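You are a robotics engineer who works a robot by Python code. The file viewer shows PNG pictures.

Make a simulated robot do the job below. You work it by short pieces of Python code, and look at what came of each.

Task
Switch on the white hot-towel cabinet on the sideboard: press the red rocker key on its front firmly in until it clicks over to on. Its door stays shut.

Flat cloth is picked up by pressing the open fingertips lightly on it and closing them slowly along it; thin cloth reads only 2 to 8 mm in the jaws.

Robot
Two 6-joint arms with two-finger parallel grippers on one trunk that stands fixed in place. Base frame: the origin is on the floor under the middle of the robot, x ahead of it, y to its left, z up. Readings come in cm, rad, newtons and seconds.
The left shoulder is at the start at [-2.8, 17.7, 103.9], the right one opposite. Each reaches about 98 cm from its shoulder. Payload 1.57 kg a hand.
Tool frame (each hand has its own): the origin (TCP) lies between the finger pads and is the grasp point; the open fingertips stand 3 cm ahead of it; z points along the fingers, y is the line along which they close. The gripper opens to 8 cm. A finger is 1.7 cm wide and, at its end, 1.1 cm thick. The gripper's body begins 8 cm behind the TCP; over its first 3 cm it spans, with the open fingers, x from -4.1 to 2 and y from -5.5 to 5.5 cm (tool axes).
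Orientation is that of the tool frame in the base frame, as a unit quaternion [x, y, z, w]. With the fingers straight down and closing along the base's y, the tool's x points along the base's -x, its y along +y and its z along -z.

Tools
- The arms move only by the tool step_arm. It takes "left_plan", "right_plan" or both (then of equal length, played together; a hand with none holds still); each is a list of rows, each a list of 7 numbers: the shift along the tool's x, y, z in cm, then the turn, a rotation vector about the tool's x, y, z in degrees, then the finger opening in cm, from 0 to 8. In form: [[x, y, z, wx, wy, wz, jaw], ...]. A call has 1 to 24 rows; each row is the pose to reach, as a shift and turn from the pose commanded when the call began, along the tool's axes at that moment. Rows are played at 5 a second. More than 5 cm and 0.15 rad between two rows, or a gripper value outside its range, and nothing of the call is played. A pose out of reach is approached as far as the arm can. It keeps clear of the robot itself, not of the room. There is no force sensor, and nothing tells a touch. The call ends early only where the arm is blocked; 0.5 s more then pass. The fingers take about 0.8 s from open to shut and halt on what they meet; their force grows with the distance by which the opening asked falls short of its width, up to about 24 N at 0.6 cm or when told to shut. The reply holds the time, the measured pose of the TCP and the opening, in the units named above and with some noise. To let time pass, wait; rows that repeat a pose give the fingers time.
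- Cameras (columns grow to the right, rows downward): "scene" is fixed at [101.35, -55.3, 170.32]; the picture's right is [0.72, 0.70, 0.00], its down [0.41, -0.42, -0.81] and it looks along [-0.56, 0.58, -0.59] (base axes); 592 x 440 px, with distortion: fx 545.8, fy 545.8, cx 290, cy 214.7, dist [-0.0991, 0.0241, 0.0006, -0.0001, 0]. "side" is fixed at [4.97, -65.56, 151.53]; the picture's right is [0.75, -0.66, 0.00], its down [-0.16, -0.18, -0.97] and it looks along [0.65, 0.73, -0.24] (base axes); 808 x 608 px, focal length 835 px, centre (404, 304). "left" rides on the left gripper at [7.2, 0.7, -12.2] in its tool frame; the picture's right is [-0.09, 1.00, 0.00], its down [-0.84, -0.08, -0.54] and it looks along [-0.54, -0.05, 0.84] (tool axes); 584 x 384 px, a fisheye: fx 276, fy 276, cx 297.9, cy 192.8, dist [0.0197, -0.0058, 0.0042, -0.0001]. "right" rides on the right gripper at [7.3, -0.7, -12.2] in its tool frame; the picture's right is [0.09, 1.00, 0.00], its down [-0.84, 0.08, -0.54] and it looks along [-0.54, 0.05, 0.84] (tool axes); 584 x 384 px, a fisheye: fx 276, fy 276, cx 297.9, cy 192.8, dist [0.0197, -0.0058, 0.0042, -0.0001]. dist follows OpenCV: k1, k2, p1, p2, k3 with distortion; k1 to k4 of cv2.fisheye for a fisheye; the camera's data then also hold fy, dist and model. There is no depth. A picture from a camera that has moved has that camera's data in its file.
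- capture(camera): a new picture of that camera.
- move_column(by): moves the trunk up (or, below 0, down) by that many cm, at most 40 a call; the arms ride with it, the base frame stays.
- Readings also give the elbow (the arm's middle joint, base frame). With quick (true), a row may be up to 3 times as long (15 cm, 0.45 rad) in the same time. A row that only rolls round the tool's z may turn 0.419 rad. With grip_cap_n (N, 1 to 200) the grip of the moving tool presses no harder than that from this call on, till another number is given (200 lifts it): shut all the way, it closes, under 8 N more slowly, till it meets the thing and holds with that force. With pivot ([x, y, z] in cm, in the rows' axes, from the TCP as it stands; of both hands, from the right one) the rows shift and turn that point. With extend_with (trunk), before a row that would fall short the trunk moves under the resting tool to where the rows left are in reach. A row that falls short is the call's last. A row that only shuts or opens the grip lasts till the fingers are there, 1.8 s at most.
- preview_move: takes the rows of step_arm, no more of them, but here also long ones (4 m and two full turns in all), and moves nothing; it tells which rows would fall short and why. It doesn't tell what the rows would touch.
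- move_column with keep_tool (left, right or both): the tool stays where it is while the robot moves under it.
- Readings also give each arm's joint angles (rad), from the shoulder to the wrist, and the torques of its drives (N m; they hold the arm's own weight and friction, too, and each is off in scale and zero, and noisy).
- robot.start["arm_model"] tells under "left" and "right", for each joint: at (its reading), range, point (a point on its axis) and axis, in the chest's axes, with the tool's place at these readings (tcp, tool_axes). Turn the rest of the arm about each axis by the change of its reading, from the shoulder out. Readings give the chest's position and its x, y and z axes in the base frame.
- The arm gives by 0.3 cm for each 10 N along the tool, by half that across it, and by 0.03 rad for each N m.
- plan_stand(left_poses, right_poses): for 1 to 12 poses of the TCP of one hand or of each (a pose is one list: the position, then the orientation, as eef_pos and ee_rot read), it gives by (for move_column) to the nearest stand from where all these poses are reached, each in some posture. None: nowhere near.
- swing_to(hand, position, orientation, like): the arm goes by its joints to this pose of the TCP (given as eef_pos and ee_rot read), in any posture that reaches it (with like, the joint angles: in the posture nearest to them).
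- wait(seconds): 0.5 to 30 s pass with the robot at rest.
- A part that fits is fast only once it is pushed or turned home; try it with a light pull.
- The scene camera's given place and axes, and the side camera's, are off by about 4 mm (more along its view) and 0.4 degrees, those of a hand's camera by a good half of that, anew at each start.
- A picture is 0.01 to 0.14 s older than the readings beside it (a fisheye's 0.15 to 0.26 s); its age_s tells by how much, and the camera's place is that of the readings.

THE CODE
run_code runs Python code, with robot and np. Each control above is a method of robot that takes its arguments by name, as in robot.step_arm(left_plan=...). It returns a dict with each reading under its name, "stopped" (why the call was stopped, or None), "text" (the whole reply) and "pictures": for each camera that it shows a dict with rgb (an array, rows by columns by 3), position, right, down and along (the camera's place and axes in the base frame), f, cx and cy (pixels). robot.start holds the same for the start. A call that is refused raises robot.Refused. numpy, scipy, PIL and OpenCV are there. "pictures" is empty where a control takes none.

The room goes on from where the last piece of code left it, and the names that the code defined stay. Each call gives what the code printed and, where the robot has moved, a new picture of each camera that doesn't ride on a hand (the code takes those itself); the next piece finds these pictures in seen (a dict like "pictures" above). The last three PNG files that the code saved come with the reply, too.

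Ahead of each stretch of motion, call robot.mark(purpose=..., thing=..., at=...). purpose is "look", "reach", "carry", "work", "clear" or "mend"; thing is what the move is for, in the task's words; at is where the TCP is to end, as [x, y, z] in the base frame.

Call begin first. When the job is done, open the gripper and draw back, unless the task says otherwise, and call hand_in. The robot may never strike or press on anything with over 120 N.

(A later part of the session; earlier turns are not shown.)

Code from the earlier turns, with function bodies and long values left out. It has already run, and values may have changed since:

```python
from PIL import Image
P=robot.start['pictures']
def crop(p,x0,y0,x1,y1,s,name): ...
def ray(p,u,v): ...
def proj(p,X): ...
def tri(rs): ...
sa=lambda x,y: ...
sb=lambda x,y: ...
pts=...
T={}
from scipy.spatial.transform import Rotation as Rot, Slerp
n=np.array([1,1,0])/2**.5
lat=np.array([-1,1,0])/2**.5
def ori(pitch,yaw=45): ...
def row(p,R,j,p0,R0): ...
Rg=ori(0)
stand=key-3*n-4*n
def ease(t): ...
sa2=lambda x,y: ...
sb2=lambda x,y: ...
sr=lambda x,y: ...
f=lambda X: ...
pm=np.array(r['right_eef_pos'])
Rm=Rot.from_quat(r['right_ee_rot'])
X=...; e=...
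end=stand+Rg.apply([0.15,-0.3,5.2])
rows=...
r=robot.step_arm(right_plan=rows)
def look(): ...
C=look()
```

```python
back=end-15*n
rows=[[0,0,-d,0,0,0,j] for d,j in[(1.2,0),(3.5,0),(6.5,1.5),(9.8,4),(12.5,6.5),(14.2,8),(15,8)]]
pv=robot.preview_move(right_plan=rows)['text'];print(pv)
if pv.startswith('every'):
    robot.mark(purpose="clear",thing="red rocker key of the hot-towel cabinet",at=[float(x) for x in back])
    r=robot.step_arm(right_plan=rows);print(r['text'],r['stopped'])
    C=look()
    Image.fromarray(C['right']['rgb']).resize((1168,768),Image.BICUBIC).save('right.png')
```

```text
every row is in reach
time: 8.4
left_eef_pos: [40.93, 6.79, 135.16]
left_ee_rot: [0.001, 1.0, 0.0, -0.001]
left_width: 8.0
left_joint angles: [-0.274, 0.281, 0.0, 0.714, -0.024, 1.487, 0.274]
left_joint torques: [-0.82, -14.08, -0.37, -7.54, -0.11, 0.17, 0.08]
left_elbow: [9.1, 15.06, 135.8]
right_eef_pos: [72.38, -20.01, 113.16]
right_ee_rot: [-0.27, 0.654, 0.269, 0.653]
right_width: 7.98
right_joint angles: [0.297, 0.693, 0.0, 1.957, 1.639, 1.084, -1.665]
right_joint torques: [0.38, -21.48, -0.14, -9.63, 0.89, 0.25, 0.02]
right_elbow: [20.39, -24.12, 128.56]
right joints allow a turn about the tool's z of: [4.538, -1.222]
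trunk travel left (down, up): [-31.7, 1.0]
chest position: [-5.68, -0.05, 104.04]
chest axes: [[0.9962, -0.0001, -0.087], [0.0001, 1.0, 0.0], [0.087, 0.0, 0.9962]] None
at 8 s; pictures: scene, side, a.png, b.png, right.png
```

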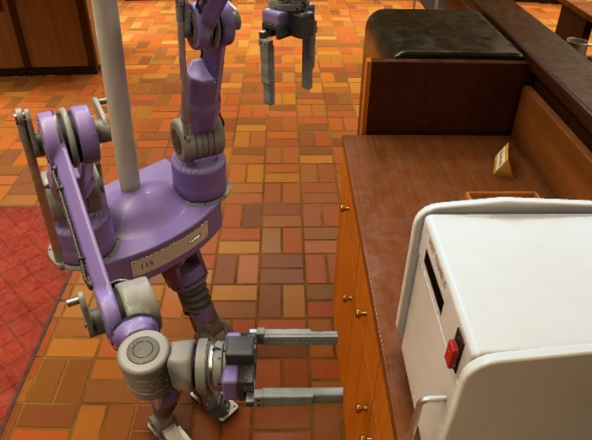

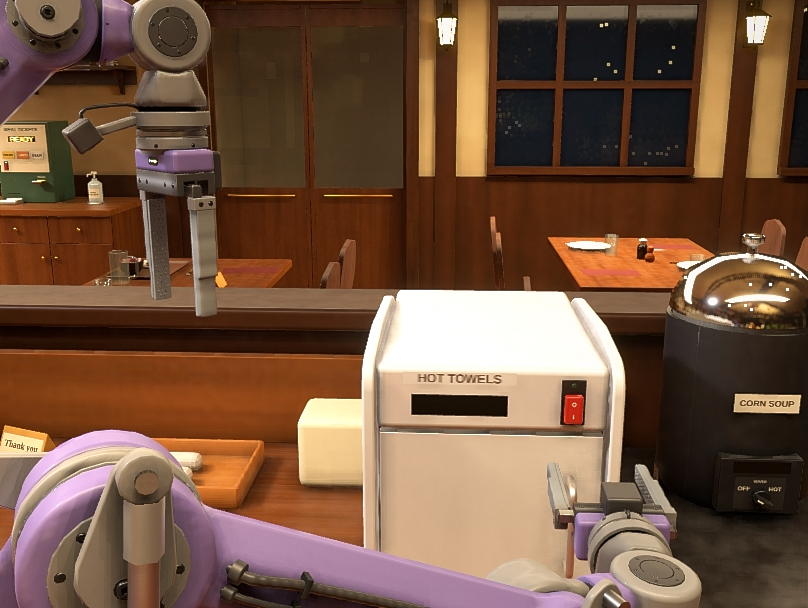

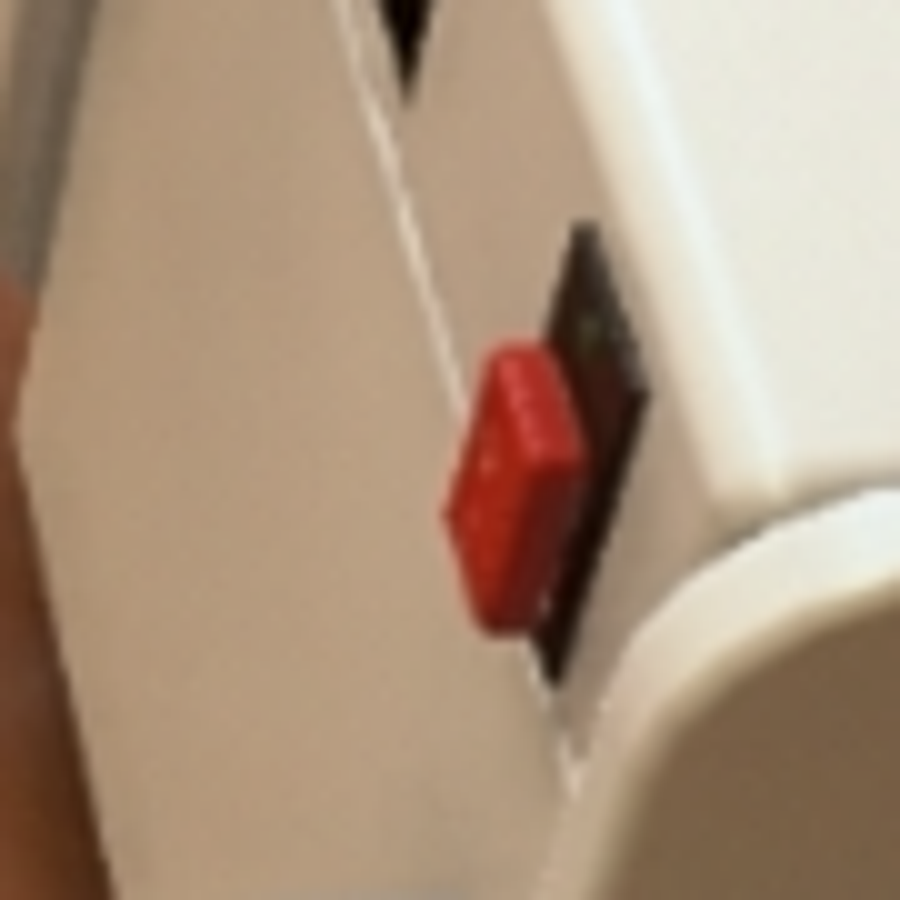

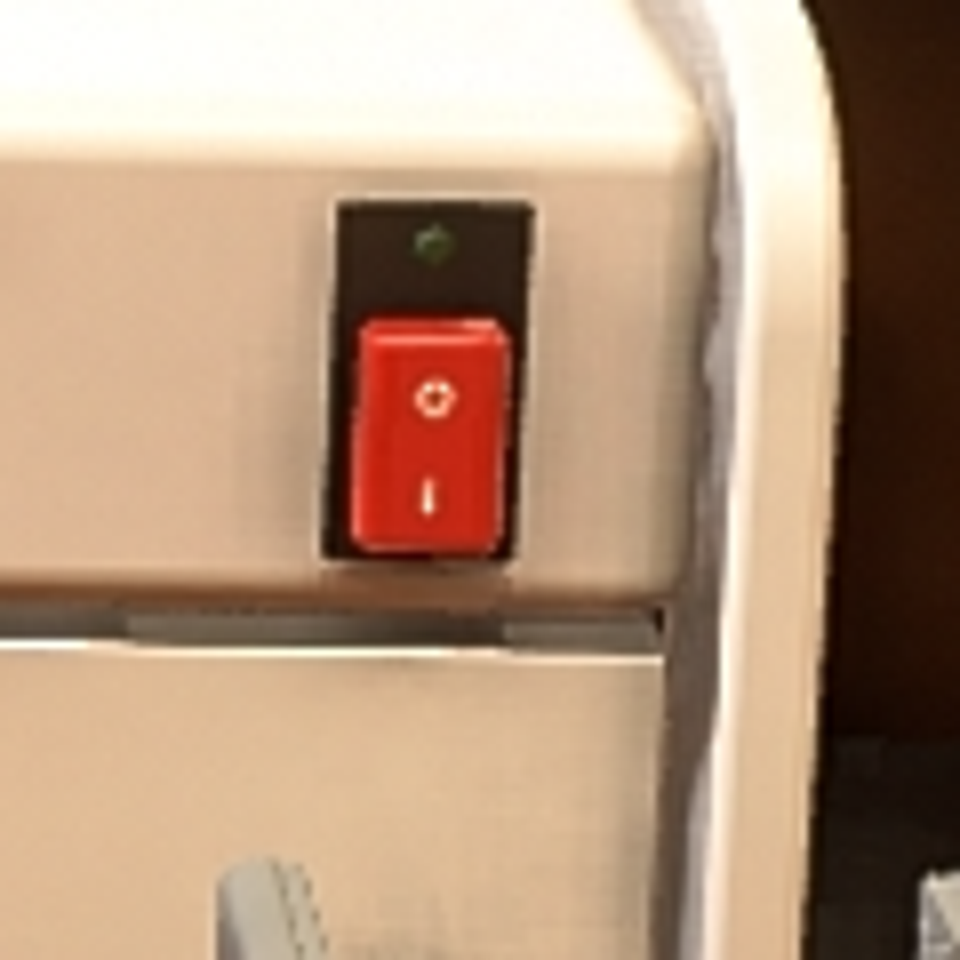

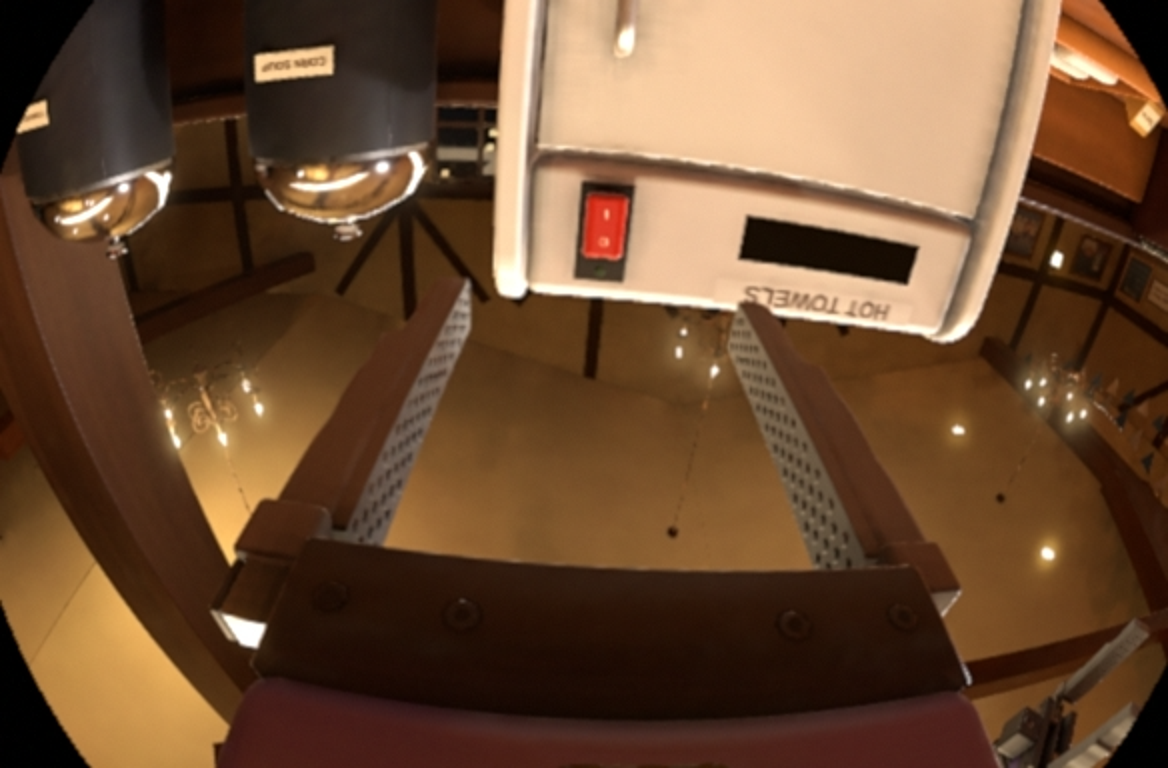

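```python
sa3=lambda x,y:(400+x/10-.5,305+y/10-.5)
X,e=tri([ray(C['scene'],*sa3(478,522)),ray(C['side'],*sb2(440,486))]);print('tip top while pressing',f(X),np.round(e,2))
C=look()
for k,(a,b) in dict(kTL=((487,352),(360,340)),kTR=((530,468),(508,342)),kBL=((444,515),(353,542)),kBR=((484,630),(499,545)),O=((489,462),(435,398)),I=((473,530),(428,497))).items():
    X,e=tri([ray(C['scene'],*sa3(*a)),ray(C['side'],*sb2(*b))]);print(k,f(X),np.round(e,2),f(T[k]))
crop(C['right'],275,80,335,150,13,'right.png')
```

```text
tip top while pressing [ 53.92 -65.15 113.7 ] [0.09 0.09]
kTL [ 53.98 -63.94 115.89] [0.25 0.25] [ 54.46 -63.96 116.03]
kTR [ 53.96 -66.09 115.99] [0.14 0.14] [ 54.46 -66.09 116.12]
kBL [ 53.98 -63.98 112.62] [0.23 0.23] [ 53.7  -63.98 112.81]
kBR [ 53.95 -66.11 112.73] [0.12 0.12] [ 53.67 -66.1  112.91]
O [ 53.88 -65.09 115.03] [0.23 0.23] [ 54.05 -65.03 115.32]
I [ 53.94 -65.02 113.46] [0.15 0.15] [ 53.69 -65.08 113.81]
at 8 s; pictures: a.png, b.png, right.png
```

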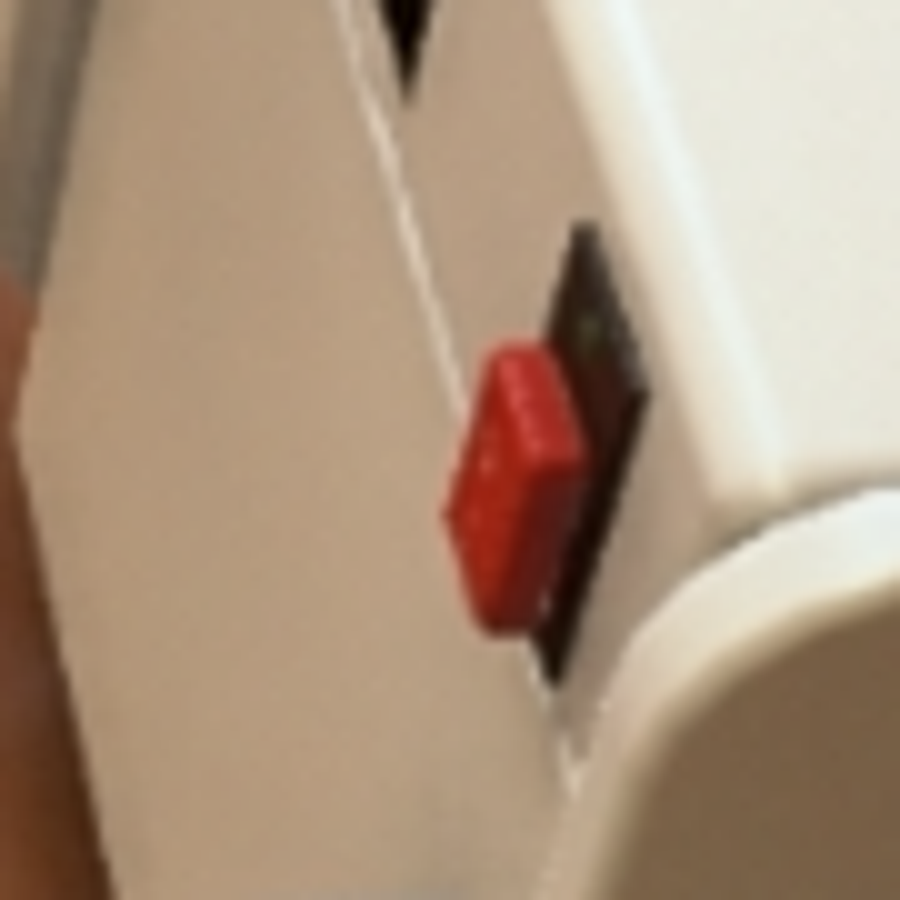

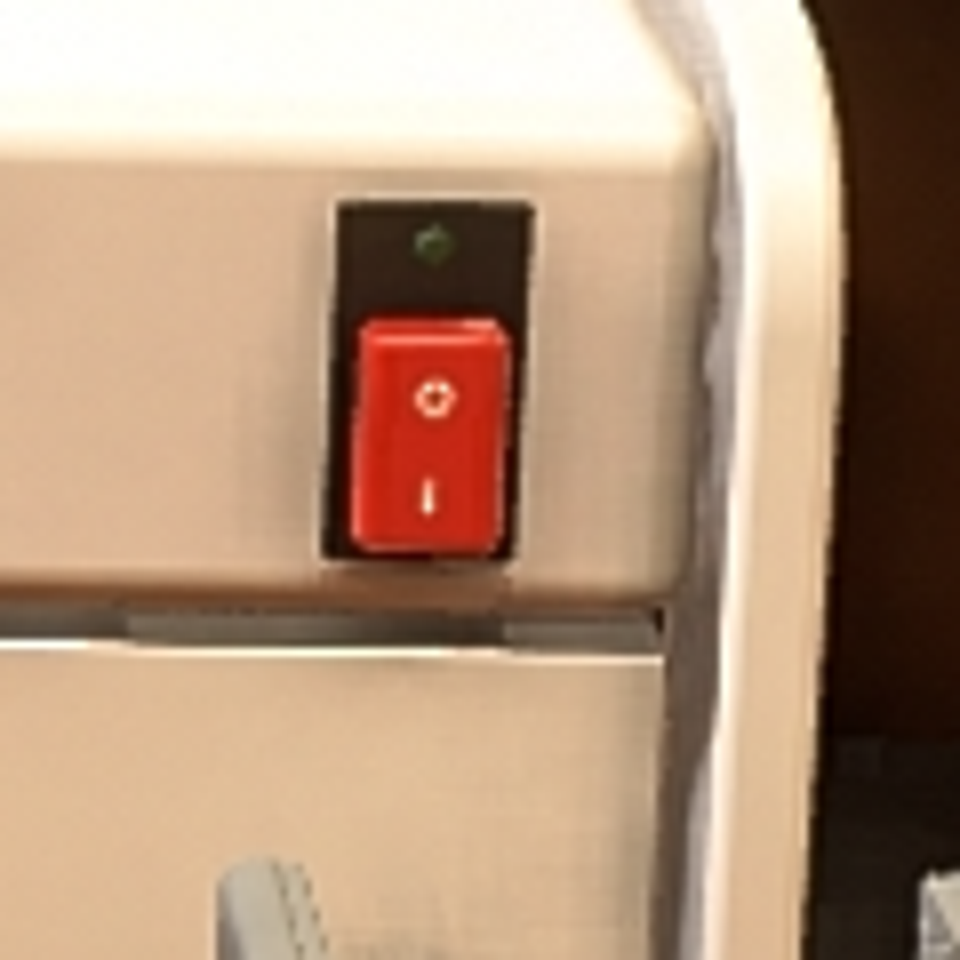

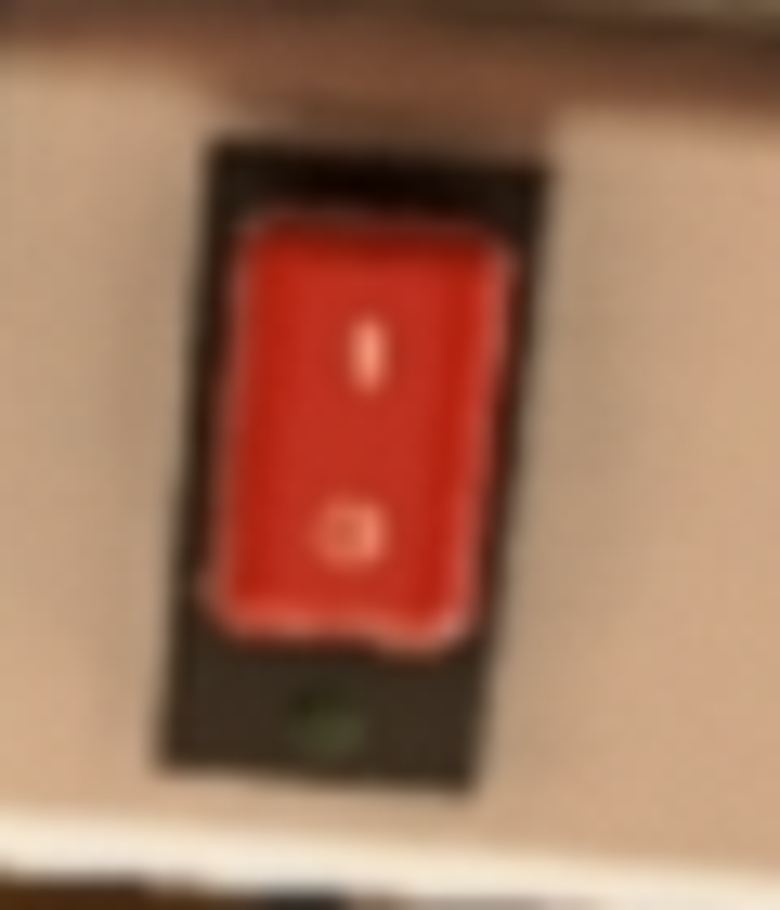

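```python
zs=[1.5,4,7,9.8,11.8,13.1,13.9,14.4,14.9,15.4]
xs=[0.08,0.2,0.35,0.48,0.55,0.55,0.55,0.65,0.75,0.8]
js=[6,3.5,1,0,0,0,0,0,0,0]
rows=[[x,min(0.1,z/100),z,0,0,0,j] for x,z,j in zip(xs,zs,js)]
end2=back+Rg.apply(rows[-1][:3])
pv=robot.preview_move(right_plan=rows)['text'];print(pv)
if pv.startswith('every'):
    robot.mark(purpose="mend",thing="red rocker key of the hot-towel cabinet",at=[float(x) for x in end2])
    r=robot.step_arm(right_plan=rows);print(r['text'],r['stopped'])
    print(f(np.array(r['right_eef_pos'])),f(end2))
    C=look()
```

```text
every row is in reach
time: 10.7
left_eef_pos: [40.59, 6.5, 135.37]
left_ee_rot: [0.001, 1.0, 0.0, 0.0]
left_width: 8.0
left_joint angles: [-0.274, 0.284, 0.0, 0.71, -0.024, 1.487, 0.276]
left_joint torques: [-0.71, -13.59, -0.43, -7.58, -0.1, 0.17, 0.06]
left_elbow: [9.66, 15.03, 136.01]
right_eef_pos: [82.31, -9.86, 112.38]
right_ee_rot: [-0.273, 0.653, 0.271, 0.652]
right_width: 0.0
right_joint angles: [0.11, 0.953, 0.0, 1.738, 1.642, 0.904, -1.681]
right_joint torques: [-6.25, -24.21, -0.24, -14.33, 2.36, -1.11, 0.02]
right_elbow: [26.58, -20.68, 121.4]
right joints allow a turn about the tool's z of: [4.538, -1.222]
trunk travel left (down, up): [-31.7, 1.0]
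chest position: [-6.0, -0.13, 104.13]
chest axes: [[0.9963, 0.0, -0.0854], [0.0001, 1.0, 0.0015], [0.0854, -0.0015, 0.9963]] None
[ 51.23 -65.17 112.38] [ 52.3  -65.25 112.35]
at 11 s; pictures: scene, side, right.png, a.png, b.png
```

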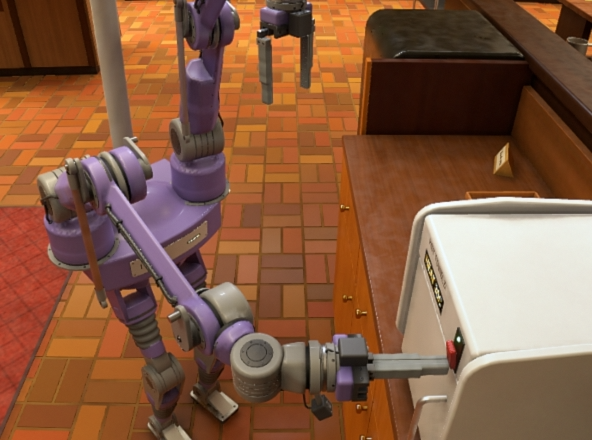

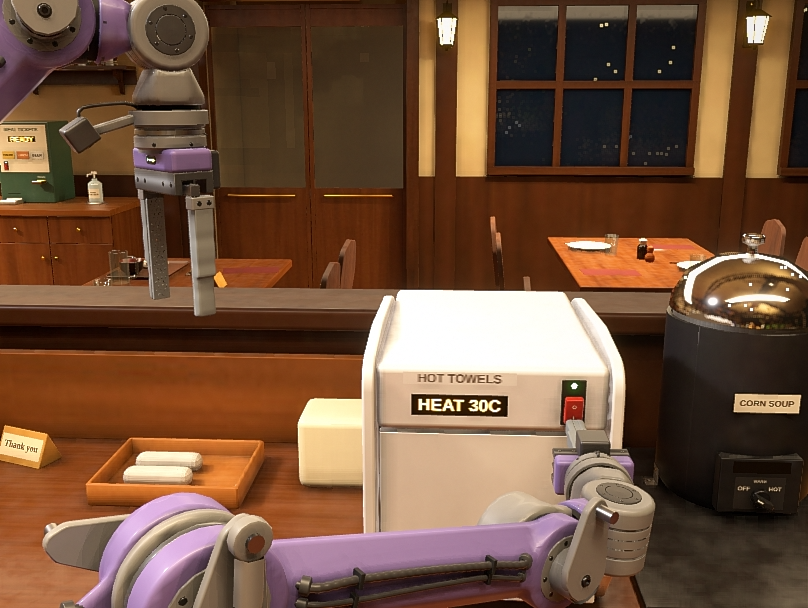

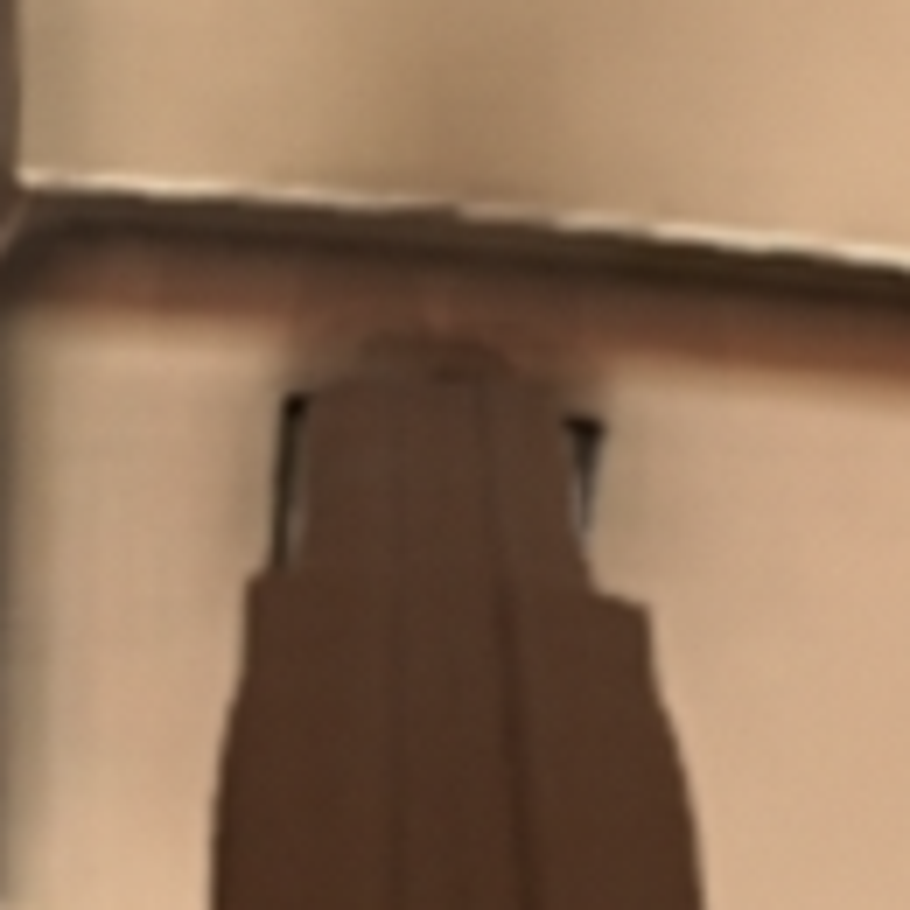

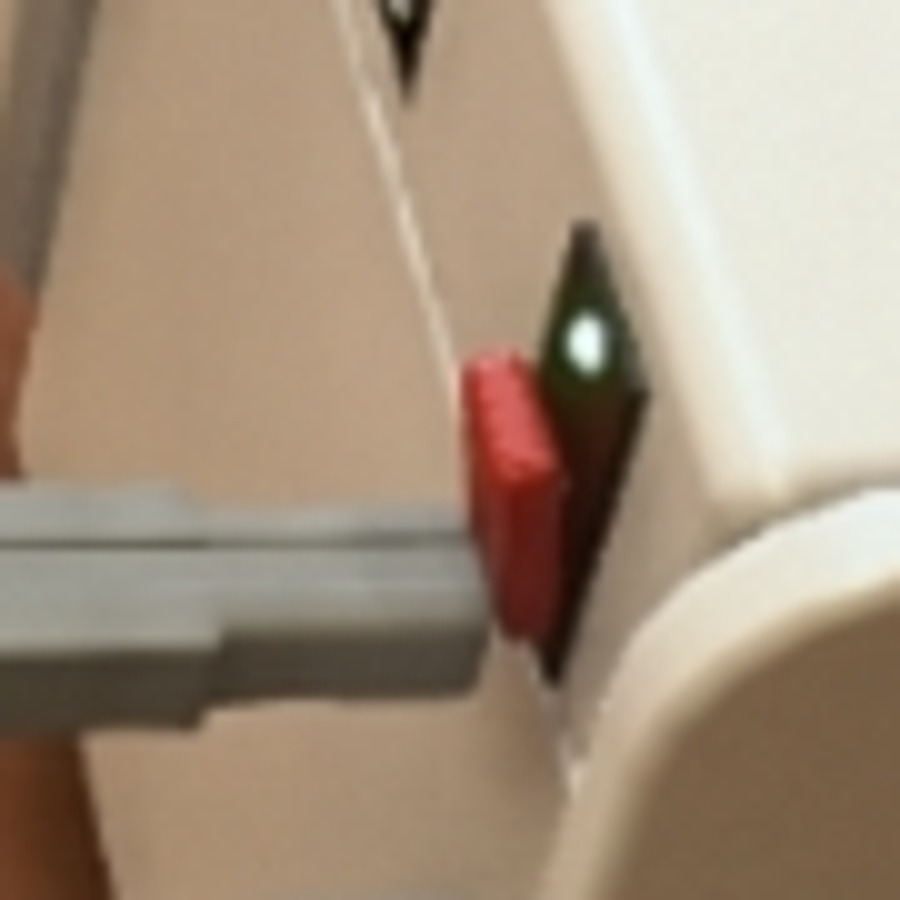

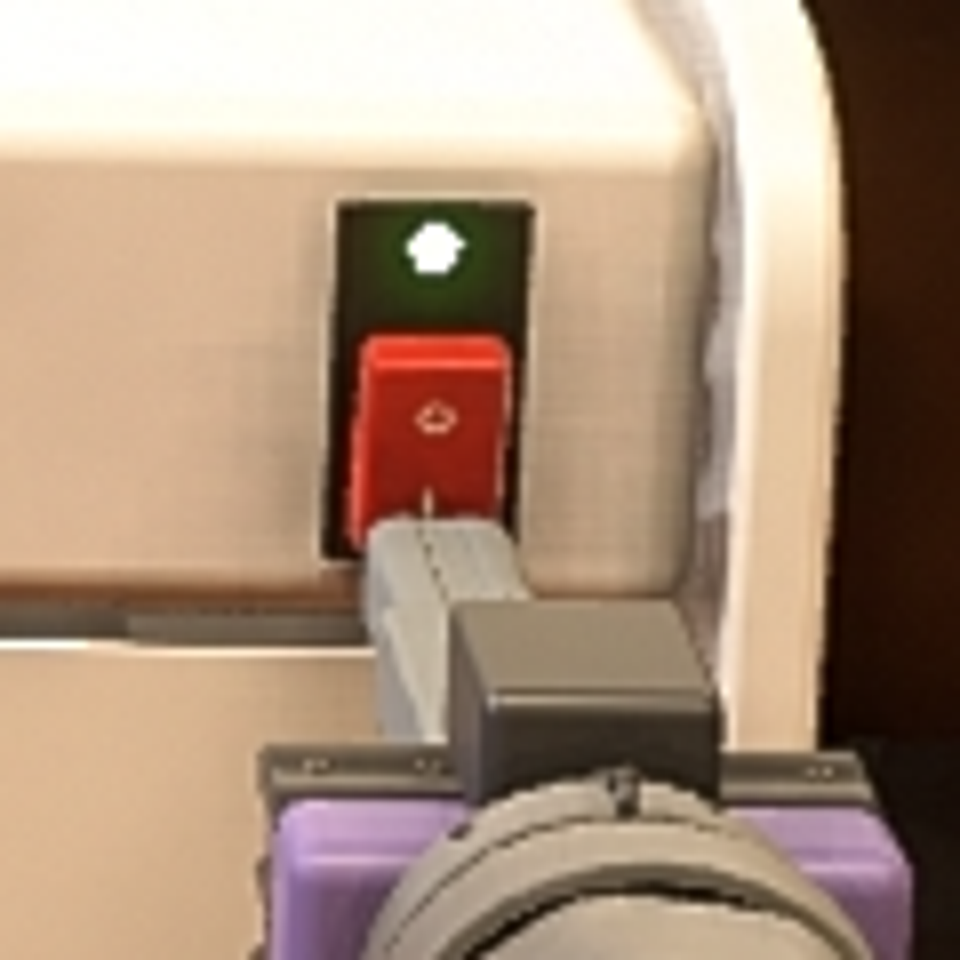

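```python
for k,(a,b) in dict(kTL=((463,368),(362,362)),kTR=((508,482),(509,364))).items():
    X,e=tri([ray(C['scene'],*sa3(*a)),ray(C['side'],*sb2(*b))]);print(k,f(X),np.round(e,2),f(T[k]))
for a in(-13,0,8,13):
    s,c=np.sin(np.radians(a)),np.cos(np.radians(a))
    print(a,round(54.96-(1.0*c+1.65*s),2),round(114.3+1.65*c-1.0*s,2))
```

```text
kTL [ 53.71 -63.96 115.62] [0.26 0.26] [ 54.46 -63.96 116.03]
kTR [ 53.73 -66.09 115.73] [0.14 0.14] [ 54.46 -66.09 116.12]
-13 54.36 116.13
0 53.96 115.95
8 53.74 115.79
13 53.61 115.68
at 11 s; pictures: none, as the robot has not moved
```

```python
back2=end2-15*n
rows=[[0,0,-d,0,0,0,j] for d,j in[(1.2,0),(3.5,0),(6.5,1.5),(9.8,4),(12.5,6.5),(14.2,8),(15,8)]]
robot.mark(purpose="clear",thing="red rocker key of the hot-towel cabinet",at=[float(x) for x in back2])
r=robot.step_arm(right_plan=rows);print(r['text'],r['stopped'])
import time; time.sleep(2)
C=look()
Image.fromarray(C['right']['rgb']).resize((1168,768),Image.BICUBIC).save('right.png')
```

```text
time: 12.5
left_eef_pos: [40.75, 6.78, 135.09]
left_ee_rot: [0.001, 1.0, 0.0, -0.001]
left_width: 8.0
left_joint angles: [-0.274, 0.281, 0.0, 0.716, -0.023, 1.487, 0.274]
left_joint torques: [-0.61, -14.05, -0.34, -7.63, -0.14, 0.18, 0.07]
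left_elbow: [9.44, 15.23, 135.92]
right_eef_pos: [72.52, -19.64, 112.21]
right_ee_rot: [-0.271, 0.653, 0.27, 0.653]
right_width: 7.98
right_joint angles: [0.288, 0.707, 0.0, 1.979, 1.641, 1.075, -1.667]
right_joint torques: [0.01, -21.35, -0.09, -10.18, 0.92, 0.23, -0.02]
right_elbow: [20.93, -23.81, 127.94]
right joints allow a turn about the tool's z of: [4.538, -1.222]
trunk travel left (down, up): [-31.7, 1.0]
chest position: [-5.75, -0.01, 104.1]
chest axes: [[0.9962, 0.0, -0.0869], [0.0, 1.0, 0.0001], [0.0869, -0.0001, 0.9962]] None
at 13 s; pictures: scene, side, a.png, b.png, right.png
```

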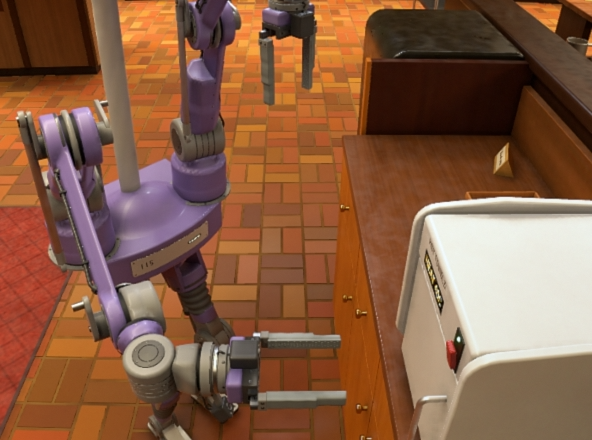

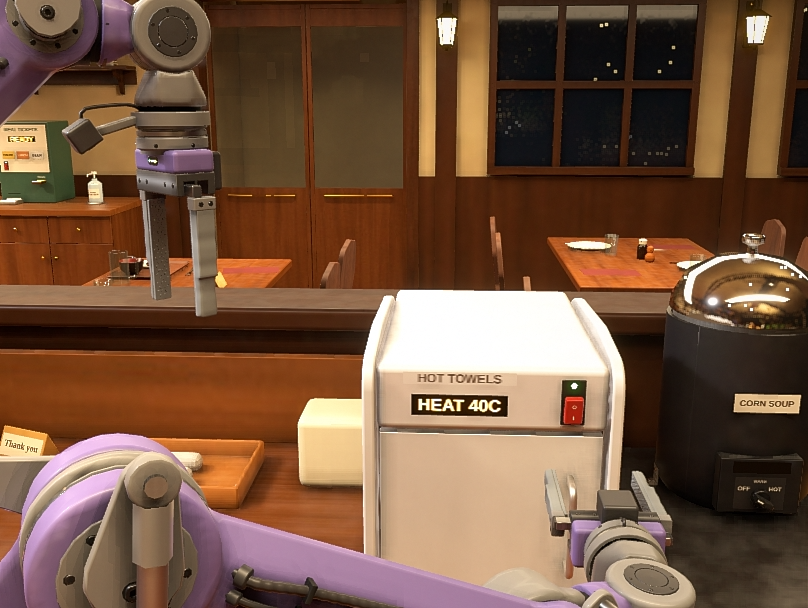

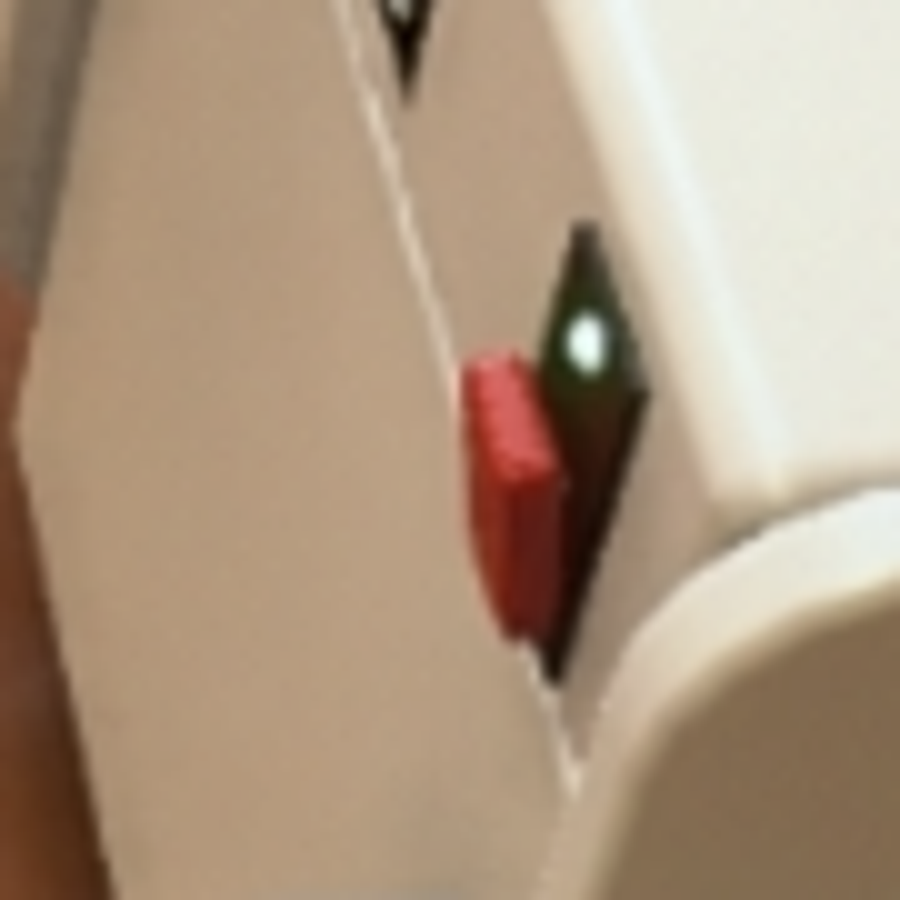

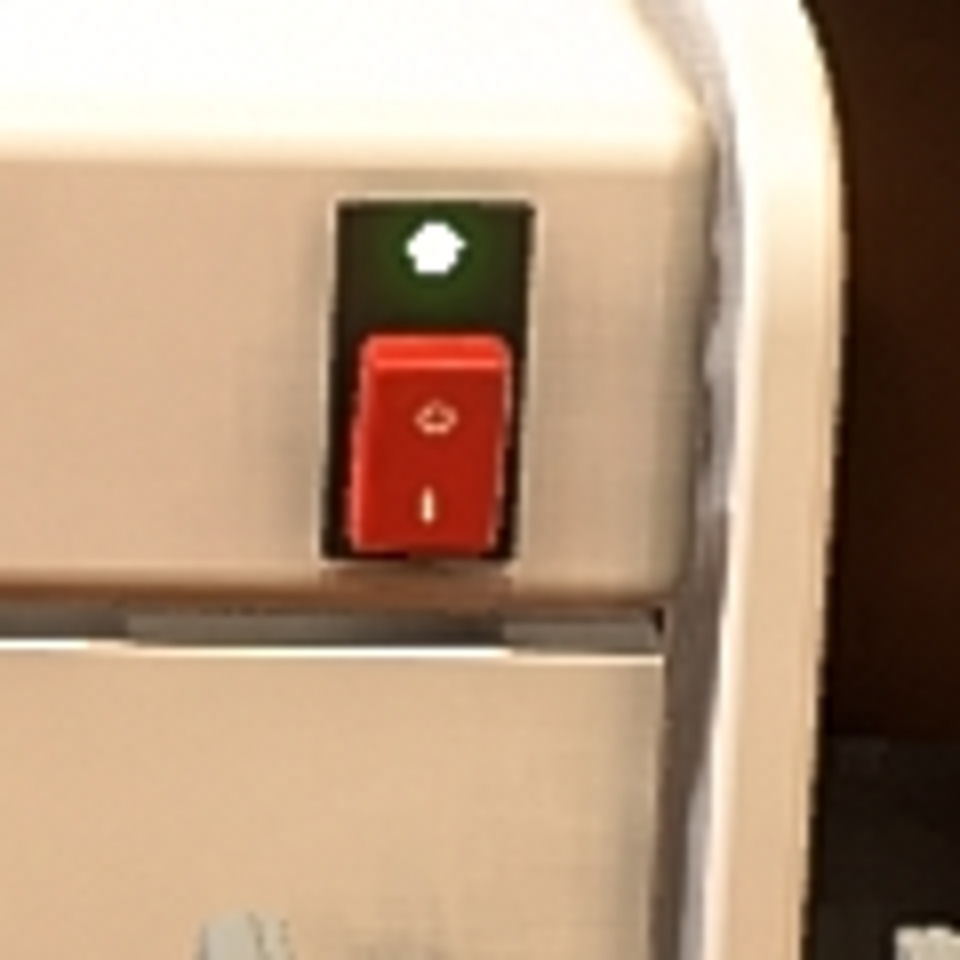

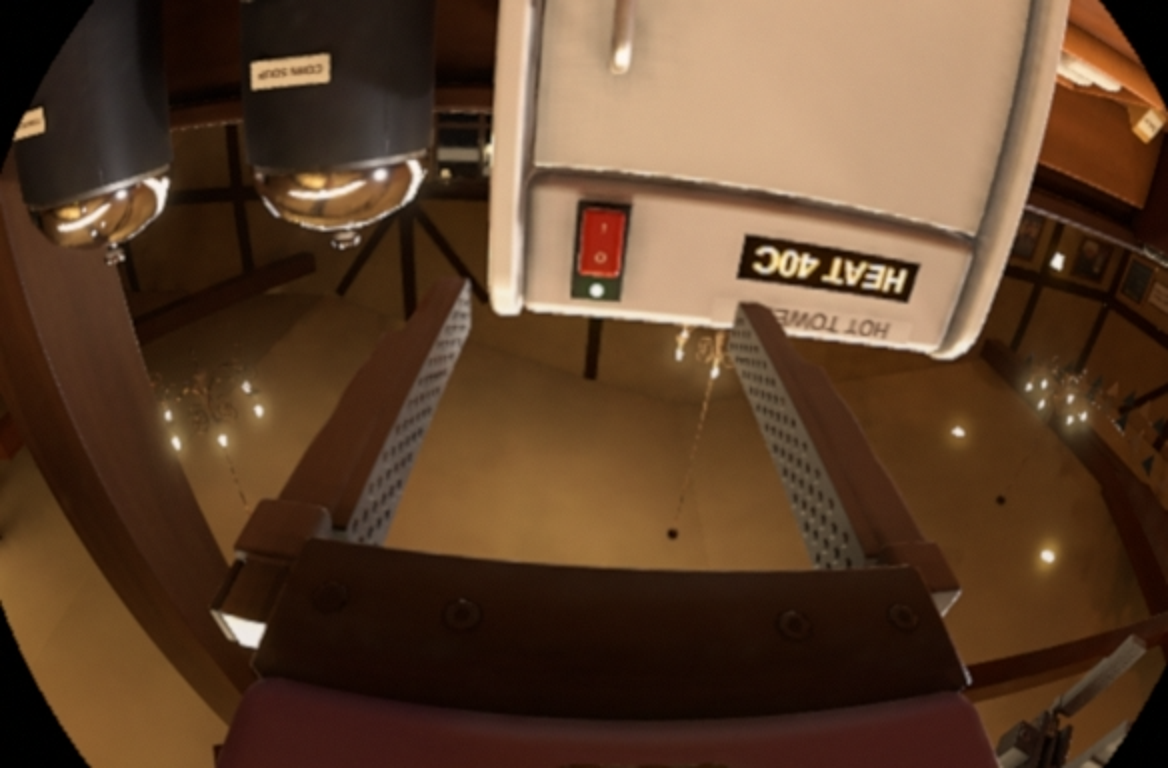

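Request:
hand_in()

```text
Handed in.
```

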